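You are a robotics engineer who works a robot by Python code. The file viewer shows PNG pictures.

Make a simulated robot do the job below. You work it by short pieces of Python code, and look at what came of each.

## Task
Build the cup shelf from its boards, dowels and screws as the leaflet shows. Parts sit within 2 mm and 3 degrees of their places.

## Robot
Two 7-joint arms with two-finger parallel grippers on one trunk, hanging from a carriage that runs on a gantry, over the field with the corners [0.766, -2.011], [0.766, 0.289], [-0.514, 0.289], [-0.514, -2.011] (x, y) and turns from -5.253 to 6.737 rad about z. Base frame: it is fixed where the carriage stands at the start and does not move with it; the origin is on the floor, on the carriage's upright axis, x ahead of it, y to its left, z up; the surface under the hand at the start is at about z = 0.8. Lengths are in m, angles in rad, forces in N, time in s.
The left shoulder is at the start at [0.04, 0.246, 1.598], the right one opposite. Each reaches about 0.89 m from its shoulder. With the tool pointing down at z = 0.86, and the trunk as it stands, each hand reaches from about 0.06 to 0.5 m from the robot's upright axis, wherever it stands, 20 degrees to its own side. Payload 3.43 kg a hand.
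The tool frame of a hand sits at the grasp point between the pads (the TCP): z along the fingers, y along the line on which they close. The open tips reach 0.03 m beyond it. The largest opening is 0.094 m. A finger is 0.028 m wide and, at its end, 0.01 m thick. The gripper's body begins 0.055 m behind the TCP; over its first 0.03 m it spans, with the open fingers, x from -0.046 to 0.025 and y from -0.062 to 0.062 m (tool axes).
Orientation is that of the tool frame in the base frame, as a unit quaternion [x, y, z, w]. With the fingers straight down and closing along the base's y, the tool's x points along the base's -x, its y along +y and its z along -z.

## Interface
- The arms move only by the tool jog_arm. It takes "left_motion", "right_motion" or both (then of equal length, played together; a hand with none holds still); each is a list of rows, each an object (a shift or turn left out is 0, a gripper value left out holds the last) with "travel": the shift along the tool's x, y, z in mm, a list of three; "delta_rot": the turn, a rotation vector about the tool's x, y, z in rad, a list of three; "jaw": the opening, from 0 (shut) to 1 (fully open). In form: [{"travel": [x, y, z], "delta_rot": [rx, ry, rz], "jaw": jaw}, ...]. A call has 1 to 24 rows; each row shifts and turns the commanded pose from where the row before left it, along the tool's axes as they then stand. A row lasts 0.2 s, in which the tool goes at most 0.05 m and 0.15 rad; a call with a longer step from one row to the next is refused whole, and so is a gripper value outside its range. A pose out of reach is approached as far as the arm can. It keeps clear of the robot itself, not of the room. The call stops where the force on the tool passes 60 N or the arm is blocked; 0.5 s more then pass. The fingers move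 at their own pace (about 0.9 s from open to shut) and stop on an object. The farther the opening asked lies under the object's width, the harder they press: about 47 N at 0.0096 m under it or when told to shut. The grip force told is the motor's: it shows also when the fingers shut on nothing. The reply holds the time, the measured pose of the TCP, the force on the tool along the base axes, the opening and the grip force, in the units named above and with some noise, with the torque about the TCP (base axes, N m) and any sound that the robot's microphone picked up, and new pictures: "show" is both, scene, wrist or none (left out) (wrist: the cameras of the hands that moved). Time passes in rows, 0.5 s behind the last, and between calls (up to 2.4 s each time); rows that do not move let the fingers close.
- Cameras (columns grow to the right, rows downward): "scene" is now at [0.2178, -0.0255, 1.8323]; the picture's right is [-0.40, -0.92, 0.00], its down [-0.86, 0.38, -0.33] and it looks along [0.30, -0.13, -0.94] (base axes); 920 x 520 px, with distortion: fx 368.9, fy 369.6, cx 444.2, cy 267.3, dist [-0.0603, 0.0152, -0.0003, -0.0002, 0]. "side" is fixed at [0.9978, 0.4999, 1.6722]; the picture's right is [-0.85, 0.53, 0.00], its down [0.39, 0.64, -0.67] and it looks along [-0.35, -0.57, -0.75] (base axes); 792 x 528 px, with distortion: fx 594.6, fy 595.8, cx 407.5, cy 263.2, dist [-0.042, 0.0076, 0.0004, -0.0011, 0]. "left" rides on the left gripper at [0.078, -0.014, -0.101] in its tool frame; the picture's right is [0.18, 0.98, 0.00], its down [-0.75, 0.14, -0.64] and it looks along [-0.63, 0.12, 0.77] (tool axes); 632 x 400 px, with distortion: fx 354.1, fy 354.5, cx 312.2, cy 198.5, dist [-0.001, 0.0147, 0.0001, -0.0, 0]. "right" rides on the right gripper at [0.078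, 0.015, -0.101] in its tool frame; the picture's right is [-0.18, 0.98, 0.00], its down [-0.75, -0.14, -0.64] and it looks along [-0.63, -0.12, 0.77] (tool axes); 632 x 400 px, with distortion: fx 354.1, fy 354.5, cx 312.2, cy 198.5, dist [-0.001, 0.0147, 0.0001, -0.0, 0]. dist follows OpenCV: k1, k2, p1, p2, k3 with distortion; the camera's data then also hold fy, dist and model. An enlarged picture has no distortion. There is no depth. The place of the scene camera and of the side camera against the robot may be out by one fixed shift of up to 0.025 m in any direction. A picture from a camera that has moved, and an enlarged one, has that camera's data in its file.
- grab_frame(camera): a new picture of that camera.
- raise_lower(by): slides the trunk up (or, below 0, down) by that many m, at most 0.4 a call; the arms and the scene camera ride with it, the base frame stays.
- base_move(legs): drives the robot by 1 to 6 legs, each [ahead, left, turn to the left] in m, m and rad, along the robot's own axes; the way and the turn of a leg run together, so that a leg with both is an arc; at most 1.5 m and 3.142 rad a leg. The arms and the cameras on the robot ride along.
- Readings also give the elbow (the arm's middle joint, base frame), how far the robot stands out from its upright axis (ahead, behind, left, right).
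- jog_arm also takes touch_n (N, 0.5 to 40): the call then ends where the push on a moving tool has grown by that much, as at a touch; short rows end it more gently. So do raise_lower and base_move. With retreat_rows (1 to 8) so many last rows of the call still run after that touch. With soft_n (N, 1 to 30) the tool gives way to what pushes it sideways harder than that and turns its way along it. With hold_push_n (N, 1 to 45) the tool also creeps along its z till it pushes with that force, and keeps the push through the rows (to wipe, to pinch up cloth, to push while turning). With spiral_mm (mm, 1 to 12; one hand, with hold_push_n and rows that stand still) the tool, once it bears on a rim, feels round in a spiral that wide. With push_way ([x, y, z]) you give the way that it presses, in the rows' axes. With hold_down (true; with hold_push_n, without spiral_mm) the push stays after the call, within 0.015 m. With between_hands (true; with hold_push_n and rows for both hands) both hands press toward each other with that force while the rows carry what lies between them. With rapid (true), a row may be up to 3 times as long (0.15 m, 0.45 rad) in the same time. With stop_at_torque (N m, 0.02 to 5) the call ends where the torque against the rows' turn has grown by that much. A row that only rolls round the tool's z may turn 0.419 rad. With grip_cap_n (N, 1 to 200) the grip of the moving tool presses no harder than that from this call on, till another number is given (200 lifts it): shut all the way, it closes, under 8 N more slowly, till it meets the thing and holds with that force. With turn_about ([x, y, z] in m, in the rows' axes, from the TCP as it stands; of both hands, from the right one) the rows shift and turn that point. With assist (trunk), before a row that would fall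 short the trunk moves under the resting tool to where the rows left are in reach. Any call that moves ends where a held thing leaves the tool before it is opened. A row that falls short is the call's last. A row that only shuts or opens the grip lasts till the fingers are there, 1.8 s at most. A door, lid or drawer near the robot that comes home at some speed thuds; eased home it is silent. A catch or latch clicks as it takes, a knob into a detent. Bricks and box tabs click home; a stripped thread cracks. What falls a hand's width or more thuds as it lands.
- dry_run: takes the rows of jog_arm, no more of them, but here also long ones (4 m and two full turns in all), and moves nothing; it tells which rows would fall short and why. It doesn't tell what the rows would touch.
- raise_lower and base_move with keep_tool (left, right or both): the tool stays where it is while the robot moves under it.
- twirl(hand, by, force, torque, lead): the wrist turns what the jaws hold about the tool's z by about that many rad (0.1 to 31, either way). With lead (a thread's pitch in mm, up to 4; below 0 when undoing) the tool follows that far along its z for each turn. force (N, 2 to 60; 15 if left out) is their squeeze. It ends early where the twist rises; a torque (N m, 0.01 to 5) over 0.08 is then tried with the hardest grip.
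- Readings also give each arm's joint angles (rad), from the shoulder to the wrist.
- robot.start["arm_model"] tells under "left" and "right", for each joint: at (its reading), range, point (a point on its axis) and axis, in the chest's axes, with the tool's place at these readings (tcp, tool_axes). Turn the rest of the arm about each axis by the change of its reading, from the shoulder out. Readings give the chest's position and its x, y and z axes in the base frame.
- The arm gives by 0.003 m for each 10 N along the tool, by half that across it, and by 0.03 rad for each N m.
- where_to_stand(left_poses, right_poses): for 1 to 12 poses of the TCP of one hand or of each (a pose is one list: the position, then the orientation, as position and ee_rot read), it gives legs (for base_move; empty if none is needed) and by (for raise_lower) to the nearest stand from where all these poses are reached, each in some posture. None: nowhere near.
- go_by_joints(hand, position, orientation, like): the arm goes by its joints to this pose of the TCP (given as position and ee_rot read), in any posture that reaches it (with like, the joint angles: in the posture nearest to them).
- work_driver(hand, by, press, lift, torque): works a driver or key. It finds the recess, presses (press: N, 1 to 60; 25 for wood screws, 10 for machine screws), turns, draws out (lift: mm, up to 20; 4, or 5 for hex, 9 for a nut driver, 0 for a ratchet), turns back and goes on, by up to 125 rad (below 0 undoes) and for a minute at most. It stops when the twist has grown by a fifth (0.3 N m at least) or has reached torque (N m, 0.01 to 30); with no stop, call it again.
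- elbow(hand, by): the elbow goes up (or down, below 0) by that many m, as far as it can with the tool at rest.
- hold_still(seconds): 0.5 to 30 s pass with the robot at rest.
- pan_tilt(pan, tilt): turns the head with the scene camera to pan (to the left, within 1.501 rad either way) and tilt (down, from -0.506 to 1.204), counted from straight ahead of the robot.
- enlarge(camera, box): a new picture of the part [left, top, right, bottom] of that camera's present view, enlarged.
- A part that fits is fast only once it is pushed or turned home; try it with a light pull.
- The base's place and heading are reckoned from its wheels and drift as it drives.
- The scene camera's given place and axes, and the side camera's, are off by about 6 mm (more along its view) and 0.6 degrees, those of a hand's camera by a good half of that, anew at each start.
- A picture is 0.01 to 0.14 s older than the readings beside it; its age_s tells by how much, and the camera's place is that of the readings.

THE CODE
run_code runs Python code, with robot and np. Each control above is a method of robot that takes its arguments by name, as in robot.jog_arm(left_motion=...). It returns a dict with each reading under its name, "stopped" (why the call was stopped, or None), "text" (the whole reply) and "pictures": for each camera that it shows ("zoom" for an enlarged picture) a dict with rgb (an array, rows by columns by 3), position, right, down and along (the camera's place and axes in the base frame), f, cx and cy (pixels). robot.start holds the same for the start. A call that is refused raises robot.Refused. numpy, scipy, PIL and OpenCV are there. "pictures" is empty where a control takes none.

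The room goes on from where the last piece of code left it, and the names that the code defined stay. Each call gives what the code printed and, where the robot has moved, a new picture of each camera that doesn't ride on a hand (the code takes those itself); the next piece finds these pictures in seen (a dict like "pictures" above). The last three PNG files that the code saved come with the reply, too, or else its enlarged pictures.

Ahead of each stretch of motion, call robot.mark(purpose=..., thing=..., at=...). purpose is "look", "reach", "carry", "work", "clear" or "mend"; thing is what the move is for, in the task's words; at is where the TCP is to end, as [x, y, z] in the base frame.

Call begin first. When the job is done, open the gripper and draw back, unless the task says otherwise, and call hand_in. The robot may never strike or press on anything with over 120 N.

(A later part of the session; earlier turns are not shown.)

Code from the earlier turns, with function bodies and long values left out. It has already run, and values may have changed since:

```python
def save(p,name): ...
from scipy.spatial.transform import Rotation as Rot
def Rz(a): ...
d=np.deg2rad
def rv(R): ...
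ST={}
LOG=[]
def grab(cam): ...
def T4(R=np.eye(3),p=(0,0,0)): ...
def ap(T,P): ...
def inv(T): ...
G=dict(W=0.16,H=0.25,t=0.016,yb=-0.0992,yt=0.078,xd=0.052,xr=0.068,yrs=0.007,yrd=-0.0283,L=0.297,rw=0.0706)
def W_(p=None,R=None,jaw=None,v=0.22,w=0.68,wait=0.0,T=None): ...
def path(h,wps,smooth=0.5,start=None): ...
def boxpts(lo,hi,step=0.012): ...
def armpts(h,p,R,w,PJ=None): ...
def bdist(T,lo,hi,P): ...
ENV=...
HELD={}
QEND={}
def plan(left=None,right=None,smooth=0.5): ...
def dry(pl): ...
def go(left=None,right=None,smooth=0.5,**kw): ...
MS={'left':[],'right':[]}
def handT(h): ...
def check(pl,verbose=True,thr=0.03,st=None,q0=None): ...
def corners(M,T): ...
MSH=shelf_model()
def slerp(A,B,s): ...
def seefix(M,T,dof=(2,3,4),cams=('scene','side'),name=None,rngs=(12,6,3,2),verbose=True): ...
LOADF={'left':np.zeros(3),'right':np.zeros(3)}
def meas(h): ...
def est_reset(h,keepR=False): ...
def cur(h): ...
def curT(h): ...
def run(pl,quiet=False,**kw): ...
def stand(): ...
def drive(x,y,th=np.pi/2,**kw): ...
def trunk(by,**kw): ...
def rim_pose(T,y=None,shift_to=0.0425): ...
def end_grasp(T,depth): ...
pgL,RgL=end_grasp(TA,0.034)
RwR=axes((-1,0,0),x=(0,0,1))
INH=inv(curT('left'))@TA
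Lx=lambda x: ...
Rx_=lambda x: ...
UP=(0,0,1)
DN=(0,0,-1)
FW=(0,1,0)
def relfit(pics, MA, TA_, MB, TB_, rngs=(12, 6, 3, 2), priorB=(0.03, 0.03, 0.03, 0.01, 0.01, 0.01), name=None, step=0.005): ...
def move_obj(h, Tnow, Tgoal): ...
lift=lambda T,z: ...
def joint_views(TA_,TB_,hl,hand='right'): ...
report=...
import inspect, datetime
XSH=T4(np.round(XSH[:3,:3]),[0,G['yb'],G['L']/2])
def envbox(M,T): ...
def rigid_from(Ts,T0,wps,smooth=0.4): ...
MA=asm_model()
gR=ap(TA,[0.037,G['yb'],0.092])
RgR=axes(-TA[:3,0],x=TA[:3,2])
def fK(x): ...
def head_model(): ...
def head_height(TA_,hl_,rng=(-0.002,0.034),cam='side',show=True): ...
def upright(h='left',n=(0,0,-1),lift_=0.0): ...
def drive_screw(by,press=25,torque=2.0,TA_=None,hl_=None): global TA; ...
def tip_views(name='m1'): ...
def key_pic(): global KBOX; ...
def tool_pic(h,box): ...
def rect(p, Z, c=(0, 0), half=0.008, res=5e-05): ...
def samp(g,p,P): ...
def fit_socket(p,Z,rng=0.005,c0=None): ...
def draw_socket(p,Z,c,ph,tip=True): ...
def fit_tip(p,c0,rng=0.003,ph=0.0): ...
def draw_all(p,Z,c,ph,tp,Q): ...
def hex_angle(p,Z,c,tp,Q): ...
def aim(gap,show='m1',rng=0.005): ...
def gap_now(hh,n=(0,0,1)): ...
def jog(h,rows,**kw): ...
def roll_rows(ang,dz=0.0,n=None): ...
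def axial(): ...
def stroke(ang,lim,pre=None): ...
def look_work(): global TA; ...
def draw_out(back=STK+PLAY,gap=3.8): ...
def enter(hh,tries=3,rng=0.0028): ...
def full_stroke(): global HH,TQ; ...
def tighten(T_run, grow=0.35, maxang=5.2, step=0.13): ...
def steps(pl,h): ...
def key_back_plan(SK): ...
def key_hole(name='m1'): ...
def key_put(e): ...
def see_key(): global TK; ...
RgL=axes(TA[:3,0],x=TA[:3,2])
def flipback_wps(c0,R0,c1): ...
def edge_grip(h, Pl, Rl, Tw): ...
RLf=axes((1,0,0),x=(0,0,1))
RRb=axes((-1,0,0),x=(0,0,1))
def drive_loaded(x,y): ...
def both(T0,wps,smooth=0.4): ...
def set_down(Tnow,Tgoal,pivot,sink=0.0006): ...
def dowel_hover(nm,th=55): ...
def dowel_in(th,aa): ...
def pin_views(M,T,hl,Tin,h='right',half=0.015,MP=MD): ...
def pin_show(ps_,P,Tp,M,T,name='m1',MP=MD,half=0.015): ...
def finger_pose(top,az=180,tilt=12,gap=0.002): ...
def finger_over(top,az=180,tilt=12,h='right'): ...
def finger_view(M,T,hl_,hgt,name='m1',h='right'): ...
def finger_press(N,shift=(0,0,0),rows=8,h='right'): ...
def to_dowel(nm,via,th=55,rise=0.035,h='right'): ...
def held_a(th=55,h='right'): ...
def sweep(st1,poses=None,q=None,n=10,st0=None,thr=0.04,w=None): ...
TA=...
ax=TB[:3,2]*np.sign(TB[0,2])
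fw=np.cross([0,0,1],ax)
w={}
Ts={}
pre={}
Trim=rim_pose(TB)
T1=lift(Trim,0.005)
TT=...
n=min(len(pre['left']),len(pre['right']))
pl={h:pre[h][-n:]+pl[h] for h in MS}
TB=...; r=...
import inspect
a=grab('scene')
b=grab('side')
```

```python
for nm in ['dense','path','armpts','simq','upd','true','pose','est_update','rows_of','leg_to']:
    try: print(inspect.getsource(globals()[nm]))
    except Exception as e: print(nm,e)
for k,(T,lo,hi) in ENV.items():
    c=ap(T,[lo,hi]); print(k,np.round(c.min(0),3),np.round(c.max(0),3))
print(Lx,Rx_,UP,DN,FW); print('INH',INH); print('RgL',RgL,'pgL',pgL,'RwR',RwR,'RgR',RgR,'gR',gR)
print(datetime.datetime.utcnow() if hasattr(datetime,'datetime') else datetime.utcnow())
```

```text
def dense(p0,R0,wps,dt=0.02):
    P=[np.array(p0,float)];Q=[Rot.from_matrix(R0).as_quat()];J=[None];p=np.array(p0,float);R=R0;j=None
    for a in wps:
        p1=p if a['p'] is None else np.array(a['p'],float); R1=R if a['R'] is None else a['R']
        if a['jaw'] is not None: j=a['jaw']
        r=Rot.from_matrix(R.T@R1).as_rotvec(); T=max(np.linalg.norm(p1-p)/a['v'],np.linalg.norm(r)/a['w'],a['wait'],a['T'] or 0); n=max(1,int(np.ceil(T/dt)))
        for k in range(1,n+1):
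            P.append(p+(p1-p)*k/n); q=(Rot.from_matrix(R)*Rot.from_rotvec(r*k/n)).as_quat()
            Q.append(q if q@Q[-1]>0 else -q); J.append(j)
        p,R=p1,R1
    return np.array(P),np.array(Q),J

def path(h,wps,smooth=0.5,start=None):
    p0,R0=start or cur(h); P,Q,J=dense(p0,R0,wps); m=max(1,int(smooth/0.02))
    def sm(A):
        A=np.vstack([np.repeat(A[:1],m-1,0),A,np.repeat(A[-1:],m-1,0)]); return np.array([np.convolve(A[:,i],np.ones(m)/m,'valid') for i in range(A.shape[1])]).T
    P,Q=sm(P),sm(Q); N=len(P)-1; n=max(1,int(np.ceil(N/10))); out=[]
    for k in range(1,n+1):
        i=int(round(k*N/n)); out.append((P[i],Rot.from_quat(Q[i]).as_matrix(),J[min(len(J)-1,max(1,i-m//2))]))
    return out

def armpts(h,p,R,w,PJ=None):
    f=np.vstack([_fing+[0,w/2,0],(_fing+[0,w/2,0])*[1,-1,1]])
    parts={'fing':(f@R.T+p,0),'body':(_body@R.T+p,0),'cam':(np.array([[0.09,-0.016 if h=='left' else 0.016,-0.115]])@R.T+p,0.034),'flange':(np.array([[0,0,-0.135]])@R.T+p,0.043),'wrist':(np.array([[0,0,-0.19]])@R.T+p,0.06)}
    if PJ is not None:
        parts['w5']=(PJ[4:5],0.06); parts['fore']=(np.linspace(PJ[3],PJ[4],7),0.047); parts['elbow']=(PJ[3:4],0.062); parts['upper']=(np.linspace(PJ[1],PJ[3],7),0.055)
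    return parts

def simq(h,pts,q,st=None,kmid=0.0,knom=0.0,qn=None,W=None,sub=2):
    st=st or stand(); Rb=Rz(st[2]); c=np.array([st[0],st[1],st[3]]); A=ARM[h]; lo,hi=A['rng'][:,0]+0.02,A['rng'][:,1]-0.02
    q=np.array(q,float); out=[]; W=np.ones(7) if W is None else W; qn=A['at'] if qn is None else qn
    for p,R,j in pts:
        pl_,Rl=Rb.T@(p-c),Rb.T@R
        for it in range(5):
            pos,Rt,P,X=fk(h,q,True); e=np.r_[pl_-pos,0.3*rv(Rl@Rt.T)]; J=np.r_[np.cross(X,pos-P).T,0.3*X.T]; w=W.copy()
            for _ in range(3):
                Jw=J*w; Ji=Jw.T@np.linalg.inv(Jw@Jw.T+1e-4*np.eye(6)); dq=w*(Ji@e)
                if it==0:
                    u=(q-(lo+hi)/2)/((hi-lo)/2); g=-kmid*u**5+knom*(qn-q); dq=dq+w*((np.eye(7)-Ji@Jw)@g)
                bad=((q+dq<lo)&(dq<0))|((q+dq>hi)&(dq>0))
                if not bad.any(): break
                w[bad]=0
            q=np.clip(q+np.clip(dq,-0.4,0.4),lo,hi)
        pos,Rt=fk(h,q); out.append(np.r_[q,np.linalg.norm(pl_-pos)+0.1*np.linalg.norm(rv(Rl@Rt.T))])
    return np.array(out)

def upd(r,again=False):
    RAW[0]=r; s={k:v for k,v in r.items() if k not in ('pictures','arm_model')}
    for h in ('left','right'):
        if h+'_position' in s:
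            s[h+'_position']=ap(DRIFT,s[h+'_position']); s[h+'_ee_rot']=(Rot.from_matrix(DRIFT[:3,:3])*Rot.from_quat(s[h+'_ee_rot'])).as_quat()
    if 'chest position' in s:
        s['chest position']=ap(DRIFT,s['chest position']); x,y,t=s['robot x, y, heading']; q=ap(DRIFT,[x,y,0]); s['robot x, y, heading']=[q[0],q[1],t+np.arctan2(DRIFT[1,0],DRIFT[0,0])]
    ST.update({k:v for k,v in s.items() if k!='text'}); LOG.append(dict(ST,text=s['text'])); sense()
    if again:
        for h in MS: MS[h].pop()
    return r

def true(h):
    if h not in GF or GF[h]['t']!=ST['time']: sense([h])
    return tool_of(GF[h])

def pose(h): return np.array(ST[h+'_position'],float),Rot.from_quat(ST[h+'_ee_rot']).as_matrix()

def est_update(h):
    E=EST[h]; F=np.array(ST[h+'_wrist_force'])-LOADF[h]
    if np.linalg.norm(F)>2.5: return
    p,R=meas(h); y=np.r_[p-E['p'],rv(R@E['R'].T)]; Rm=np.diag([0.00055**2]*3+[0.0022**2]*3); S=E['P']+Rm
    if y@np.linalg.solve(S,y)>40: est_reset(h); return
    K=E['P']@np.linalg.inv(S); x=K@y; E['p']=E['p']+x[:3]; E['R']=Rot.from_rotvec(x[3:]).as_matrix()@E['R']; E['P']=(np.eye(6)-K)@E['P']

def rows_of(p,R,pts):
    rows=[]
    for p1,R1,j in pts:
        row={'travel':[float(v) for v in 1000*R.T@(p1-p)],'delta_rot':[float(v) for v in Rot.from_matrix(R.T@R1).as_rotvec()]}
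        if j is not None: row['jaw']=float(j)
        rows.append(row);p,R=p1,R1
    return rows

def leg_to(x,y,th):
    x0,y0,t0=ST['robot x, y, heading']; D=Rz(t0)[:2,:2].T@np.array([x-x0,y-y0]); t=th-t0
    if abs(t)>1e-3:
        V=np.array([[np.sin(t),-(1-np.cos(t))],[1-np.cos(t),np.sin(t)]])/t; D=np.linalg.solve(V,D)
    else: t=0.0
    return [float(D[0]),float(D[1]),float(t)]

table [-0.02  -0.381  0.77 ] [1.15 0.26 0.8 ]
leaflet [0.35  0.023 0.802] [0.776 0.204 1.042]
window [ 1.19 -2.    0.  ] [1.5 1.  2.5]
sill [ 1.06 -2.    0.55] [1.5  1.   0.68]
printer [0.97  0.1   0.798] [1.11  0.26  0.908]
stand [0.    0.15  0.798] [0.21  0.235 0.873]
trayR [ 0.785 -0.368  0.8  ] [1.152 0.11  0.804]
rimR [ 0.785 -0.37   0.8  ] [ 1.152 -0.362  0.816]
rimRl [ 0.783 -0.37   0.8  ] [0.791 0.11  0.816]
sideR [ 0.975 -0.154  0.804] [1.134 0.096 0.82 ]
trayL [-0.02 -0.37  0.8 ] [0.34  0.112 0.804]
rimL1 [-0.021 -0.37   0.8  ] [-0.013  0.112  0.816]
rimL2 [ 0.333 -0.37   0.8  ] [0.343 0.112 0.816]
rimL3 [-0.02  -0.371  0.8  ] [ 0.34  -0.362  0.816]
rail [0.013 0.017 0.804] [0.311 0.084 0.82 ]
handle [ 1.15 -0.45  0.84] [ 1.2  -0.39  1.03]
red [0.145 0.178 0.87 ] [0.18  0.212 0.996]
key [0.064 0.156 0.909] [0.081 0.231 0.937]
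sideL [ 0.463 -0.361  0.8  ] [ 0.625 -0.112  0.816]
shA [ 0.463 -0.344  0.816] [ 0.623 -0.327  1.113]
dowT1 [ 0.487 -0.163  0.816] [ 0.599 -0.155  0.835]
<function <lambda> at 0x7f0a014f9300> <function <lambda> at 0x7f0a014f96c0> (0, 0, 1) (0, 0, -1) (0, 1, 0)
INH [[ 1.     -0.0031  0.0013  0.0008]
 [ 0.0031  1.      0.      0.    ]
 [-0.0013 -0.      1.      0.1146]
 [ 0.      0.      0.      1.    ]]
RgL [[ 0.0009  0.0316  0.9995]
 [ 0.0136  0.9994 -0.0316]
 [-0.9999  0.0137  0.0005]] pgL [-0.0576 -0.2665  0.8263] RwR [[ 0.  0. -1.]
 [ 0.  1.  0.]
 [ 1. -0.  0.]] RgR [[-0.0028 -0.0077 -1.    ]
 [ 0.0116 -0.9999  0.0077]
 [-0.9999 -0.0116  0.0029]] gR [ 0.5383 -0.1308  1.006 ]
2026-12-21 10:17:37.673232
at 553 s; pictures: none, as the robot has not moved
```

```python
ENV['shB']=envbox(MSH,TB)
u=TB[:3,2]; Ec=TB[:3,3]-u*G['L']/2
pgL,RgL=end_grasp(TB,0.034); p0,R0=cur('left')
p1=p0-np.array([0.016,0,0]); e0=R0.T@(Ec-p1); print('end in tool',e0)
e1=RgL.T@(Ec-pgL); print(e1)
wL=[W_(p1,v=0.035)]
for s,k in ((0.25,0.2),(0.5,0.5),(0.75,0.8),(1.0,1.0)):
    Rs=slerp(R0,RgL,s); e=e0+(e1-e0)*np.array([k,min(1,k*1.15),k]); wL.append(W_(Ec-Rs@e,Rs,jaw=0.5 if s>0.9 else None))
pr,Rr=cur('right')
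wR=[W_(pr+[0.016,0,0],v=0.035),W_(pr+[0.022,0,0.03],v=0.08),W_(pr+[0.05,-0.01,0.07],v=0.06)]
pl=plan(left=wL,right=wR,smooth=0.3); check(pl,thr=0.02); dry(pl)
for i,(p,R,j) in enumerate(pl['left']):
    f=armpts('left',p,R,0.094)['fing'][0]; print(i,np.round(p,3),j,'%.1f'%(1000*bdist(*ENV['shB'],f).min()))
```

```text
end in tool [ 0.0003 -0.0421  0.0275]
[-0.     0.    -0.034]
left 14 rows, margin 0.49 (j4@0), short 0.000, q [ 0.5   0.9  -1.64  1.1   0.01  1.32 -1.11] elbow [-0.3  -0.24  1.16]
right 14 rows, margin 0.16 (j5@13), short 0.000, q [ 0.78  0.47 -1.37  2.   -1.31 -0.66 -0.3 ] elbow [ 0.56 -0.12  1.15]
  near: ['right fing-shB -6mm@0', 'left fing-shB -5mm@0', 'right fing-trayL 4mm@0', 'right fing-table 8mm@0']
dry: every row is in reach
0 [-0.056 -0.088  0.865] None -5.1
1 [-0.063 -0.088  0.865] None -2.9
2 [-0.069 -0.088  0.864] None 2.5
3 [-0.075 -0.088  0.863] None 5.0
4 [-0.081 -0.088  0.86 ] None 9.8
5 [-0.086 -0.088  0.856] None 11.4
6 [-0.088 -0.088  0.849] None 16.3
7 [-0.09  -0.088  0.842] None 21.1
8 [-0.089 -0.088  0.835] None 23.3
9 [-0.086 -0.088  0.829] None 23.3
10 [-0.082 -0.088  0.825] 0.5 25.7
11 [-0.078 -0.088  0.826] 0.5 31.2
12 [-0.073 -0.088  0.827] 0.5 36.9
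13 [-0.071 -0.088  0.827] 0.5 39.0
at 553 s; pictures: scene, side
```

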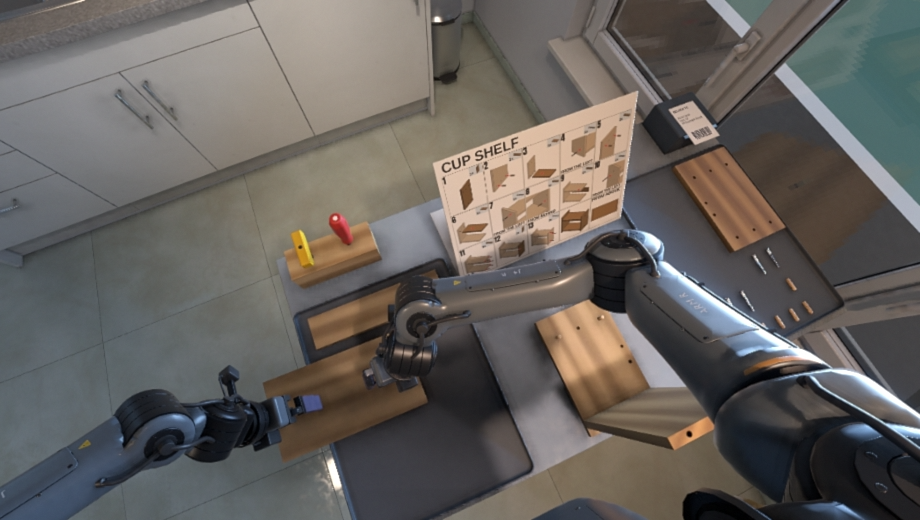

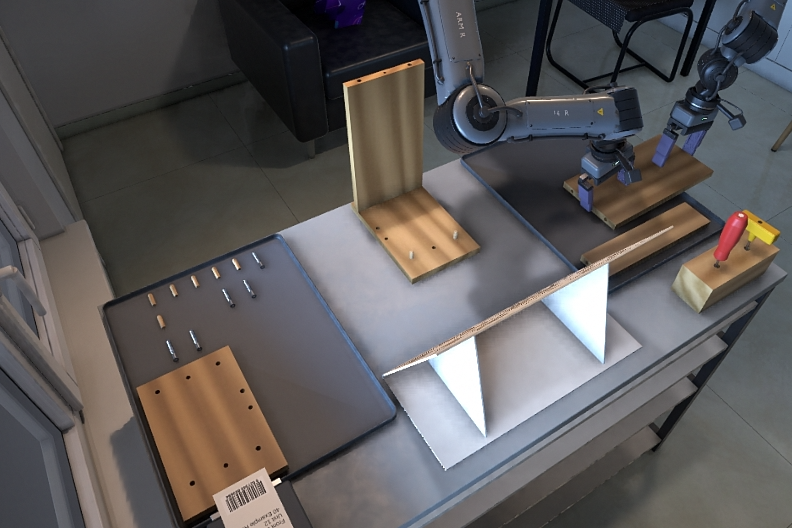

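```python
robot.mark(purpose='reach',thing='top shelf',at=[float(v) for v in pgL])
r=run(pl)
for h in MS: est_reset(h)
TB=seefix(MSH,TB,dof=range(6),name='m1'); ENV['shB']=envbox(MSH,TB)
pgL,RgL=end_grasp(TB,0.034); pm,Rm=meas('left'); print('to go',np.round(1000*(pgL-pm),1),np.round(1000*rv(RgL@Rm.T)))
save(grab('left'),'m2.png')
```

```text
left p [-0.0709 -0.087   0.8267] F [0.0, 0.1, 0.5] T [0.03, -0.01, -0.04] w 0.0472 gf 0 q [ 0.51  0.91 -1.69  1.11  0.13  1.32 -1.02] | off mm [ 0.6  0.8 -0.7] mrad [ 1.  3. -2.]
right p [ 0.1928 -0.1009  0.9244] F [1.0, 0.3, 0.6] T [0.0, 0.01, -0.03] w 0.0940 gf 0 q [ 0.84  0.48 -1.45  2.02 -1.25 -0.63 -0.27] | off mm [ 0.9 -0.5  0.5] mrad [ 3.  3. -2.]
   ['time: 556.0'] chest z 1.369
   scene 100 pts, median |e| 0.09 px
   side 204 pts, median |e| 0.13 px
  pose [ 0.0423 -0.0891  0.8206] euler zyx deg [89.24  0.03 93.37]
to go [-1.  -0.6  0.7] [-1. -2. -1.]
at 556 s; pictures: scene, side, m1.png, m2.png
```

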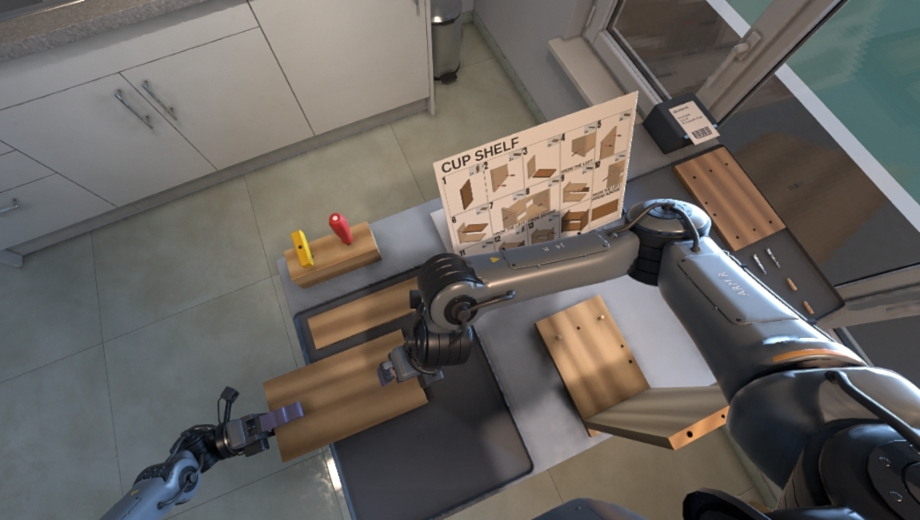

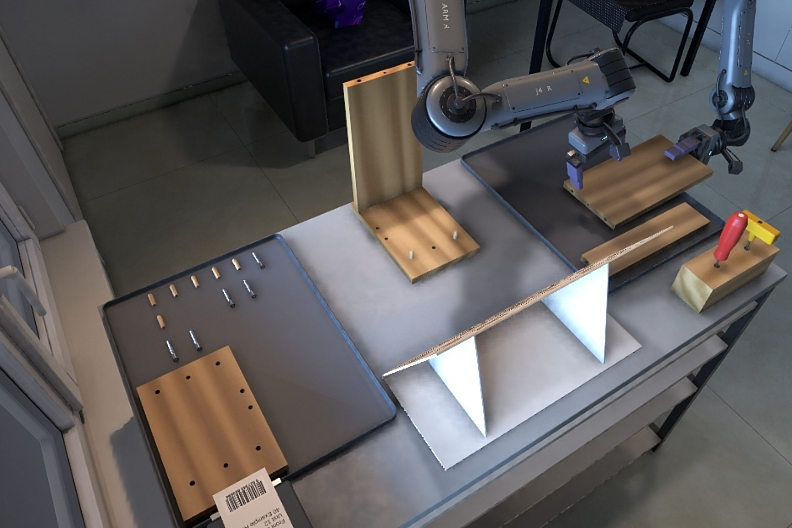

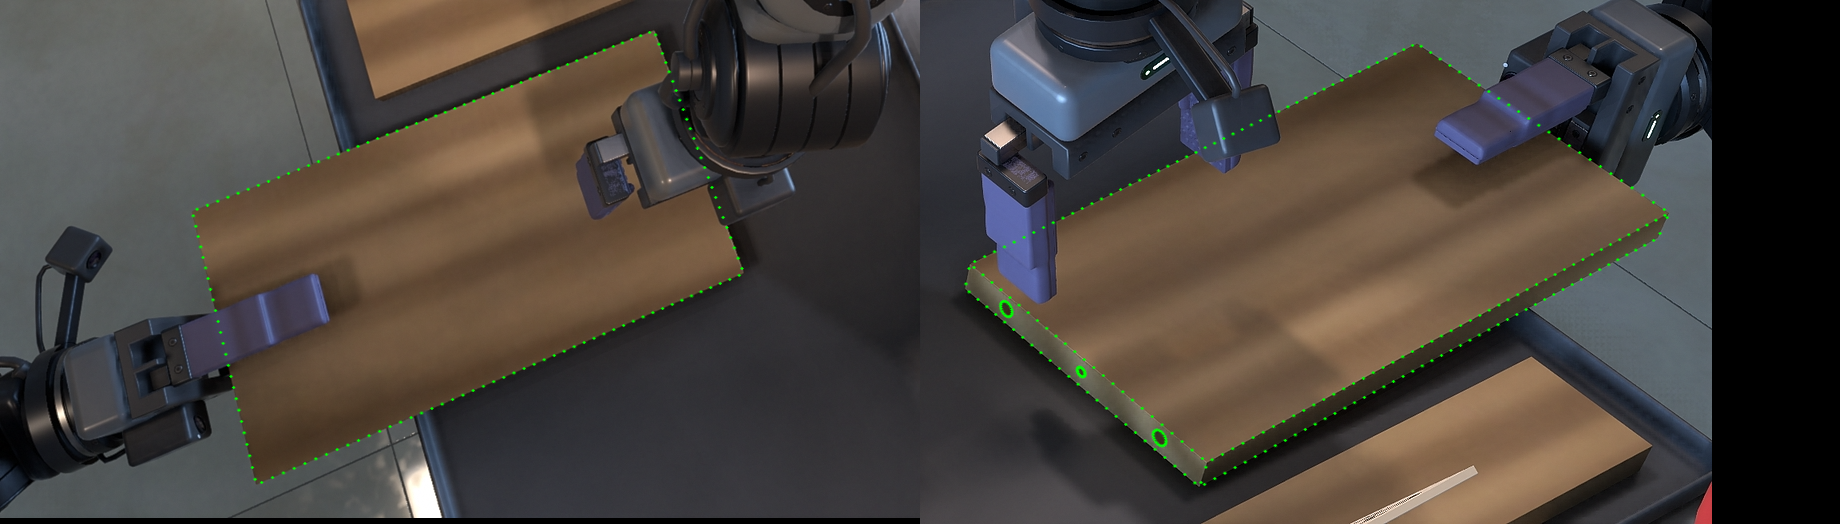

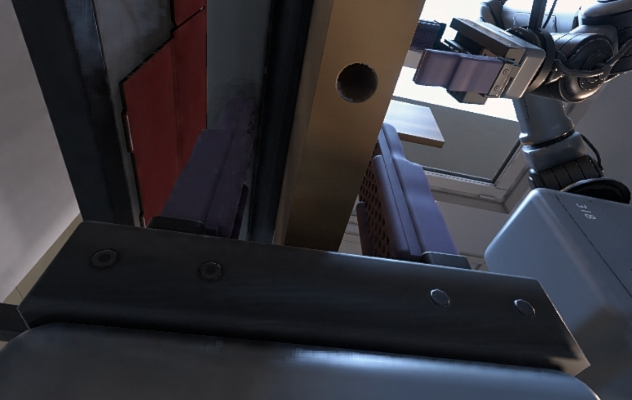

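```python
p0,R0=cur('left')
r=go(left=[W_(p0+[-0.0006,-0.0005,0.0005],jaw=0,v=0.02),W_(wait=0.7)],smooth=0.1,grip_cap_n=200)
TB=seefix(MSH,TB,dof=range(6)); INH=inv(curT('left'))@TB; print(np.round(INH,4))
HELD['left']=ap(INH,boxpts(*MSH['boxes'][0])) if True else None
print(HELD['left'].shape); ENV.pop('shB',None)
print(RLf,RRb)
```

```text
left p [-0.0716 -0.0871  0.8272] F [-0.1, 0.8, 0.0] T [0.02, -0.04, 0.03] w 0.0200 gf 47 q [ 0.51  0.91 -1.68  1.11  0.13  1.32 -1.02] | off mm [-0.   0.4  0. ] mrad [ 1. -1.  0.]
   ['time: 557.8'] chest z 1.369
   scene 103 pts, median |e| 0.09 px
   side 219 pts, median |e| 0.15 px
  pose [ 0.0426 -0.0891  0.8208] euler zyx deg [89.24  0.02 93.36]
[[ 1.      0.0013 -0.0007 -0.0003]
 [-0.0013  1.      0.0019  0.0005]
 [ 0.0007 -0.0019  1.      0.1143]
 [ 0.      0.      0.      1.    ]]
(700, 3)
[[ 0.  0.  1.]
 [ 0. -1.  0.]
 [ 1.  0.  0.]] [[ 0.  0. -1.]
 [ 0.  1.  0.]
 [ 1. -0.  0.]]
at 558 s; pictures: scene, side, 1493_zoom.png, 1495_zoom.png
```

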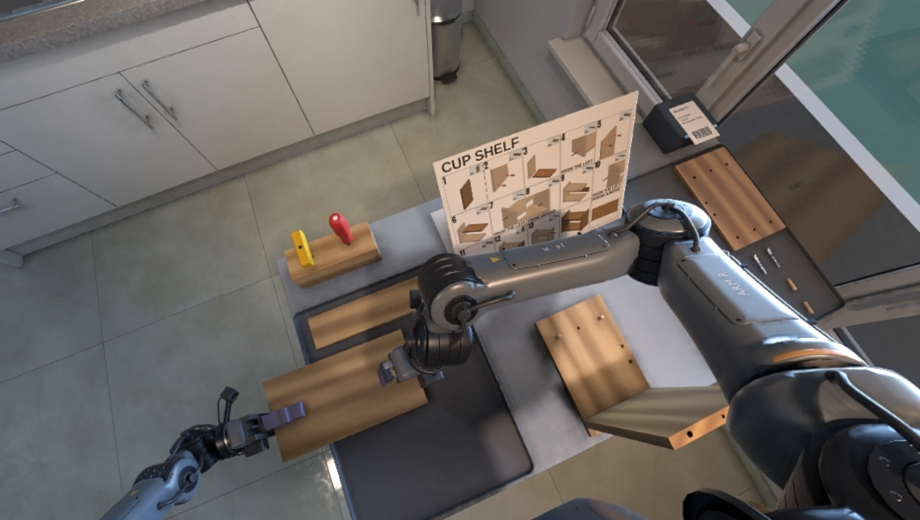

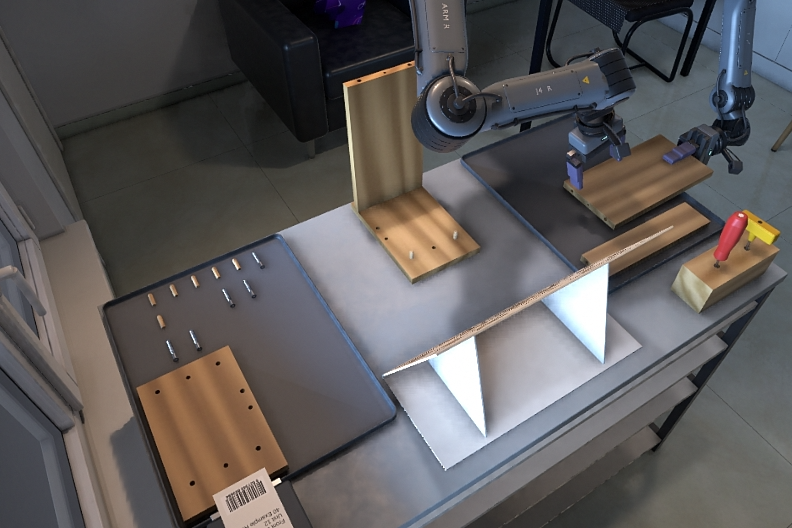

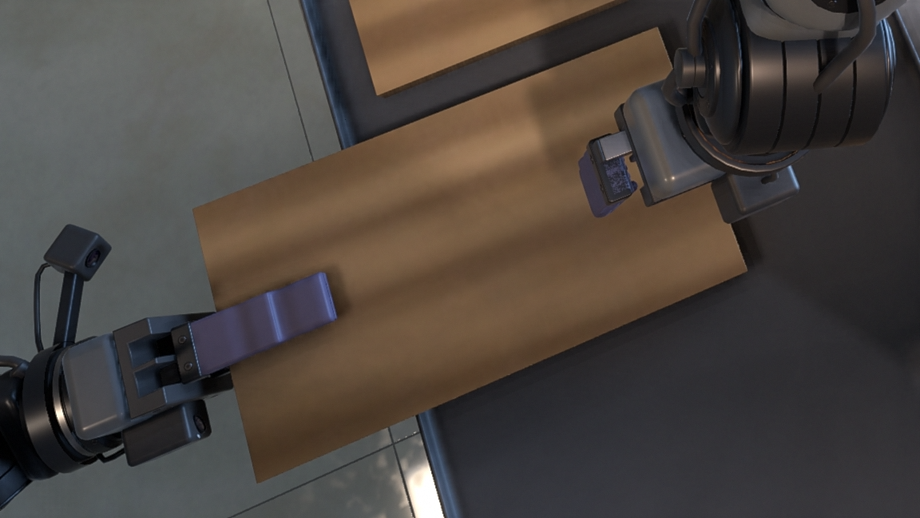

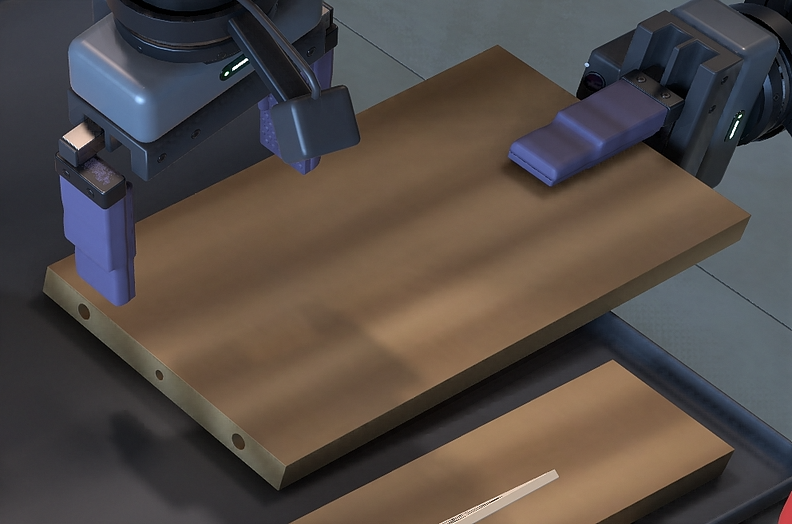

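```python
last=None
for L_ in LOG:
    k=(round(L_['left_grip_width'],3),round(L_['left_grip_force']))
    if k!=last and L_['left_grip_force']>10: print(L_['time'],L_['left_grip_width'],L_['left_grip_force'],np.round(L_['left_position'],3))
    last=k
save(grab('left'),'m2.png'); print(ST['time'])
```

```text
118.0 0.0202 47.2 [-0.057 -0.269  0.826]
125.1 0.0202 47.5 [ 0.191 -0.201  1.129]
127.7 0.0202 47.0 [ 0.539 -0.33   1.128]
134.9 0.0202 46.5 [ 0.542 -0.324  1.09 ]
136.7 0.0202 46.8 [ 0.541 -0.326  1.089]
142.5 0.0202 47.6 [ 0.54  -0.327  1.086]
145.1 0.0202 46.7 [ 0.542 -0.327  1.08 ]
152.9 0.0203 47.2 [ 0.496 -0.329  0.957]
162.5 0.0203 46.4 [ 0.455 -0.13   0.958]
167.4 0.0203 47.1 [ 0.455 -0.128  0.958]
182.6 0.0203 47.7 [ 0.454 -0.131  0.959]
184.0 0.0203 46.3 [ 0.454 -0.13   0.959]
187.9 0.0203 47.0 [ 0.454 -0.131  0.959]
201.7 0.0255 47.1 [0.074 0.196 0.917]
213.3 0.0255 47.5 [ 0.501 -0.125  1.268]
214.0 0.0255 46.4 [ 0.501 -0.126  1.259]
237.1 0.0251 47.6 [ 0.503 -0.125  1.251]
237.9 0.0251 46.9 [ 0.502 -0.123  1.25 ]
365.9 0.0251 46.5 [ 0.5   -0.123  1.252]
366.9 0.0251 46.8 [ 0.5   -0.123  1.247]
426.4 0.0251 47.5 [ 0.502 -0.123  1.23 ]
429.9 0.0251 46.9 [ 0.501 -0.126  1.237]
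452.7 0.0256 46.6 [ 0.501 -0.123  1.222]
457.0 0.0255 47.3 [ 0.501 -0.124  1.222]
487.6 0.0203 47.1 [ 0.458 -0.12   1.005]
490.1 0.0203 46.2 [ 0.454 -0.232  1.024]
493.2 0.0203 47.3 [ 0.48  -0.29   1.076]
557.8 0.02 47.2 [-0.071 -0.087  0.827]
557.8
at 558 s; pictures: m2.png
```

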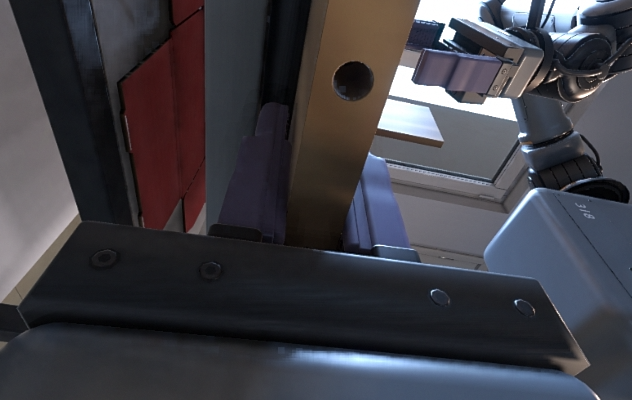

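```python
XSHB=XSH.copy(); XSHB[1,3]=G['yt']; Tsh_goal=TA@XSHB; Th_goal=Tsh_goal@inv(INH)
robot.mark(purpose='carry',thing='top shelf',at=[float(v) for v in Th_goal[:3,3]])
LOADF['left']=np.array([0,0,-5.5]); r=trunk(1.50-stand()[3])
SD_=np.array([0.527,-0.533]); s0=stand(); sh=np.array([SD_[0]-s0[0],SD_[1]-s0[1],0]); dth=s0[2]-np.pi/2
pU=Th_goal[:3,3]+[0,0,0.05]-sh; RU=Rz(dth)@Th_goal[:3,:3]
p0,R0=cur('left'); pr,Rr=cur('right')
pW=np.array([0.713,-0.183,0.96])-sh
wL=[W_(p0+(pU-p0)*[0.2,0.3,0.45],slerp(R0,RU,0.25)),W_(p0+(pU-p0)*[0.55,0.7,0.95],slerp(R0,RU,0.6)),W_(pU,RU)]
wR=[W_(pr+(pW-pr)*[0.7,0.5,0.0],slerp(Rr,RwR,0.35)),W_(pW,RwR,jaw=0.6)]
pl=plan(left=wL,right=wR,smooth=0.5); check(pl); dry(pl)
sweep([SD_[0],SD_[1],np.pi/2,1.50],poses={'left':(pU,RU),'right':(pW,RwR)},q=dict(QEND))
```

```text
left p [-0.073  -0.0884  0.9566] F [-0.2, 1.1, -6.3] T [0.02, 0.59, 0.0] w 0.0200 gf 47 q [ 0.5   0.91 -1.67  1.11  0.11  1.32 -1.04] | off mm [0. 0. 0.] mrad [0. 0. 0.]
right p [ 0.1933 -0.1022  1.0543] F [-0.1, 0.8, -0.2] T [0.02, 0.0, -0.01] w 0.0940 gf 0 q [ 0.86  0.48 -1.47  2.02 -1.24 -0.63 -0.26] | off mm [0. 0. 0.] mrad [0. 0. 0.]
   ['time: 560.1'] chest z 1.5003
left 18 rows, margin 0.34 (j3@6), short 0.000, q [ 1.71  0.03 -2.07  1.8  -1.06  0.03 -1.41] elbow [-0.04 -0.01  1.53]
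right 18 rows, margin 0.26 (j5@0), short 0.000, q [ 0.52  0.76 -1.59  1.06  0.06  1.26 -2.58] elbow [ 0.65 -0.21  1.27]
  near: []
dry: every row is in reach
  sweep: ['left held-dowT1 31mm@0.9']
at 560 s; pictures: scene, side
```

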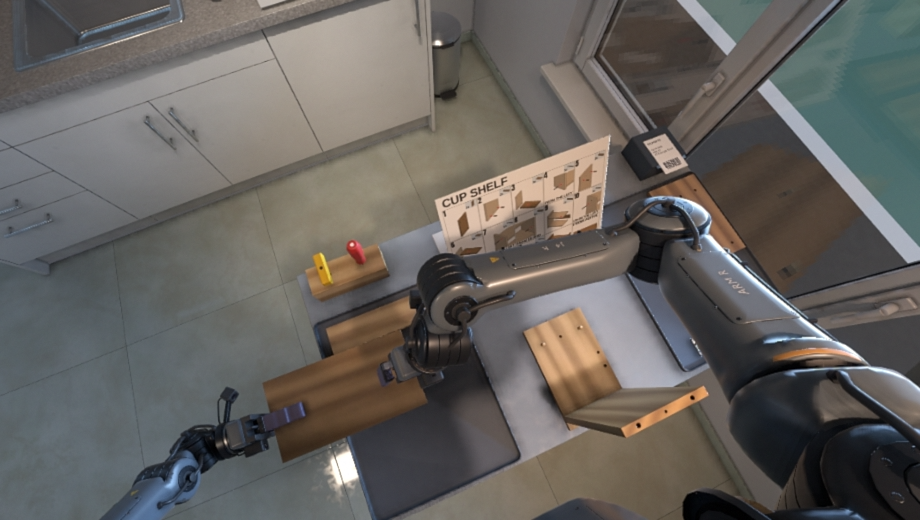

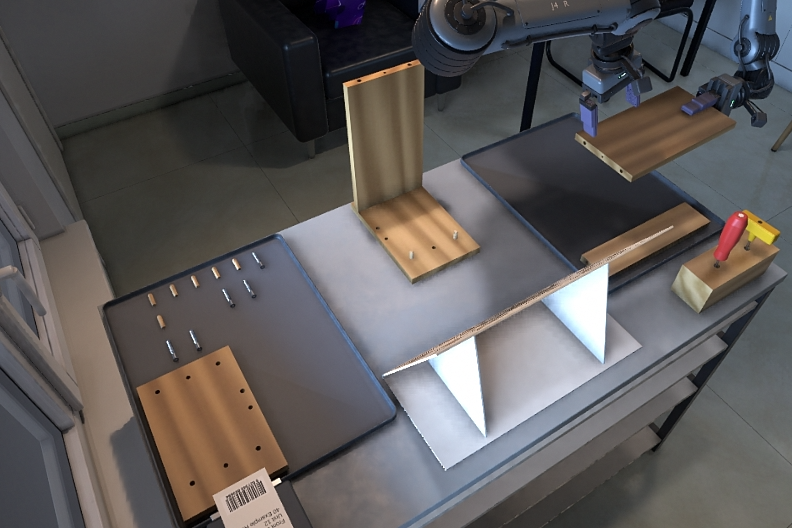

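```python
r=run(pl)
if not r['stopped']:
    rep=sweep([SD_[0],SD_[1],np.pi/2,1.50])
    if all(v[0]>0.02 for v in rep.values()):
        r=drive(*SD_)
        look_work(); Tm=curT('left')@INH
        hlT=np.array([0,G['yt'],0]); Tsh_goal=TA@XSHB
        Tm=relfit(joint_views(TA,Tm,hlT),MA,TA,MSH,Tm,name='m1'); report(Tm,Tsh_goal)
```

```text
left p [ 0.2094 -0.0137  1.1298] F [-0.5, -0.6, -5.7] T [0.01, 0.01, -0.01] w 0.0200 gf 47 q [ 1.77  0.   -2.13  1.82 -0.99  0.06 -1.36] | off mm [0.7 1.1 0.9] mrad [ 3. -1.  1.]
right p [ 0.3754 -0.0374  0.9614] F [0.7, -0.1, -0.2] T [-0.04, 0.03, 0.0] w 0.0567 gf 0 q [ 0.53  0.75 -1.62  1.06  0.11  1.26 -2.54] | off mm [-1.6  2.1  1.4] mrad [-5. -4.  3.]
   ['time: 564.4'] chest z 1.4998
  sweep: ['left held-dowT1 32mm@1.0']
left p [ 0.5513 -0.1623  1.1309] F [0.4, 0.1, -5.8] T [-0.02, -0.01, -0.03] w 0.0200 gf 46 q [ 1.77  0.   -2.13  1.83 -0.99  0.06 -1.36] | off mm [0. 0. 0.] mrad [0. 0. 0.]
right p [ 0.7186 -0.1854  0.9614] F [0.0, 0.3, 0.7] T [-0.03, -0.03, 0.01] w 0.0567 gf 0 q [ 0.53  0.75 -1.62  1.06  0.11  1.26 -2.54] | off mm [0. 0. 0.] mrad [0. 0. 0.]
   ['time: 567.0'] chest z 1.501
   stand [ 0.5295 -0.5323  1.5722  1.501 ]
   side 343:0.14 228:0.09 | side 200:0.15 80:0.14 | scene 67:0.15 53:0.19 | right 116:0.07 25:0.09
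holes off mm [[7.22, -1.7, 51.68], [7.22, -1.29, 51.88]] turn deg [ 0.46 -0.12  0.23]
at 567 s; pictures: scene, side, m1.png
```

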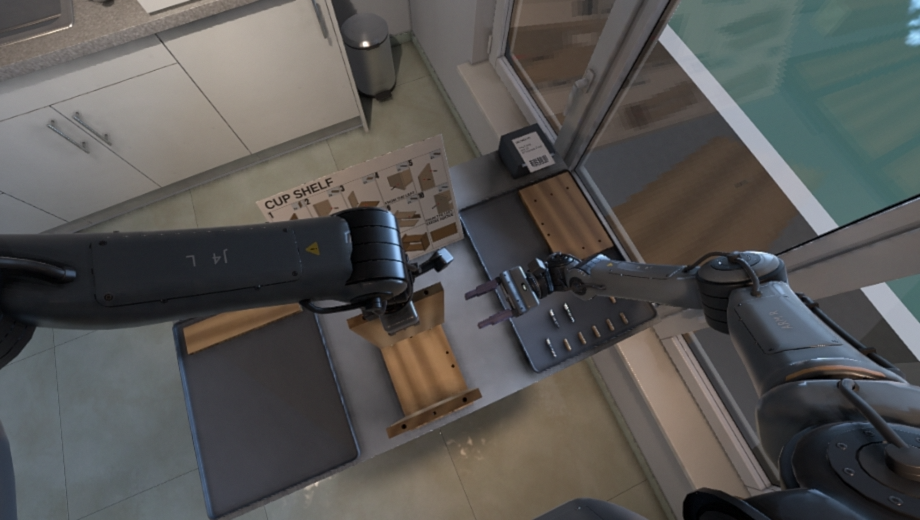

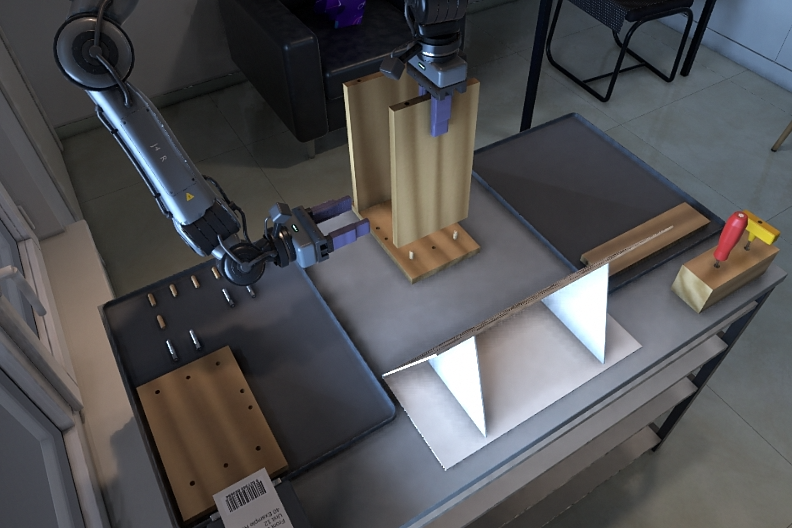

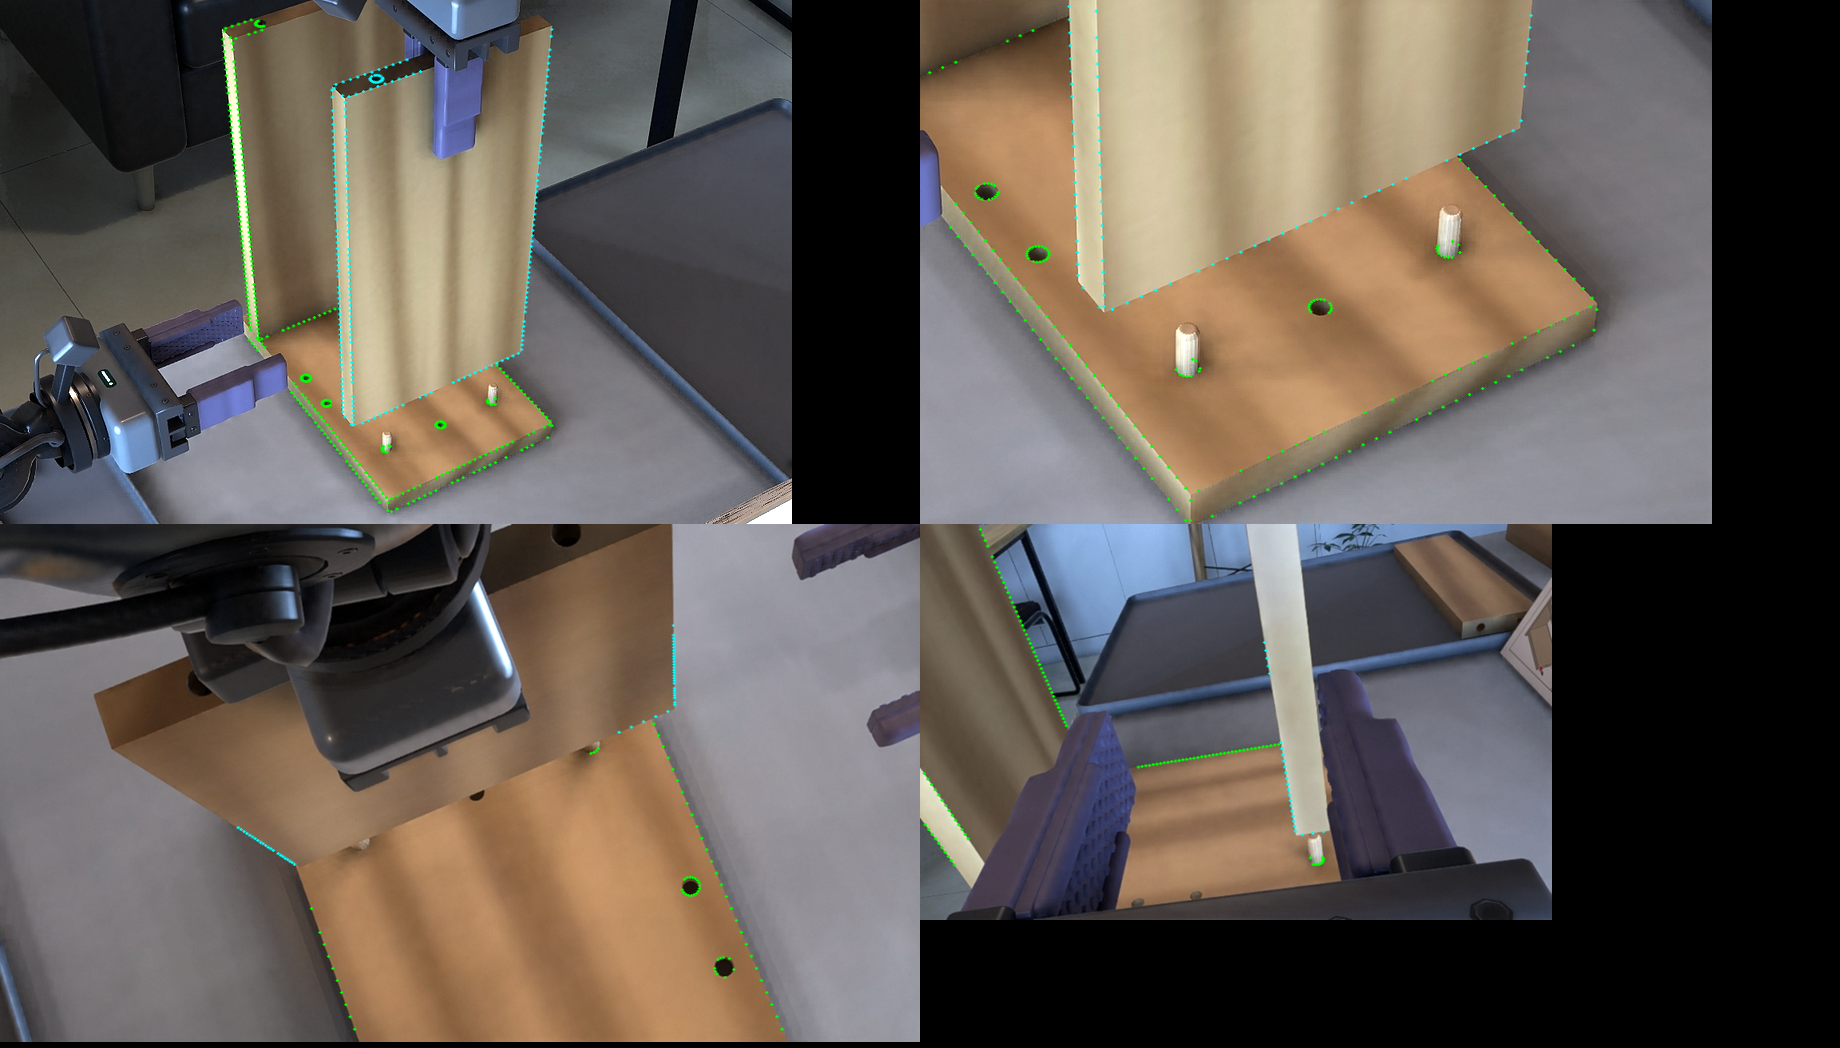

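```python
p1,R1=move_obj('left',Tm,lift(Tsh_goal,0.022)); print(p1)
r=go(left=[W_(p1+[0,0,0.008],R1,v=0.06),W_(p1,v=0.025)],smooth=0.25)
Tm=relfit(joint_views(TA,lift(Tsh_goal,0.022),hlT),MA,TA,MSH,lift(Tsh_goal,0.022),name='m1',rngs=(8,4,2)); report(Tm,Tsh_goal)
```

```text
[ 0.5446 -0.1587  1.1012]
left p [ 0.5449 -0.1586  1.1005] F [0.2, -0.2, -4.4] T [-0.01, 0.02, 0.0] w 0.0200 gf 47 q [ 1.71  0.   -2.17  1.78 -0.96  0.03 -1.41] | off mm [ 0.3  0.1 -0.6] mrad [2. 2. 4.]
   ['time: 568.2'] chest z 1.501
   side 322:0.11 228:0.09 | side 194:0.15 93:0.13 | scene 66:0.18 54:0.05 | right 103:0.09 37:0.07
holes off mm [[-0.03, 0.21, 23.11], [-0.02, 0.74, 22.97]] turn deg [-0.06  0.08  0.29]
at 568 s; pictures: scene, side, m1.png
```

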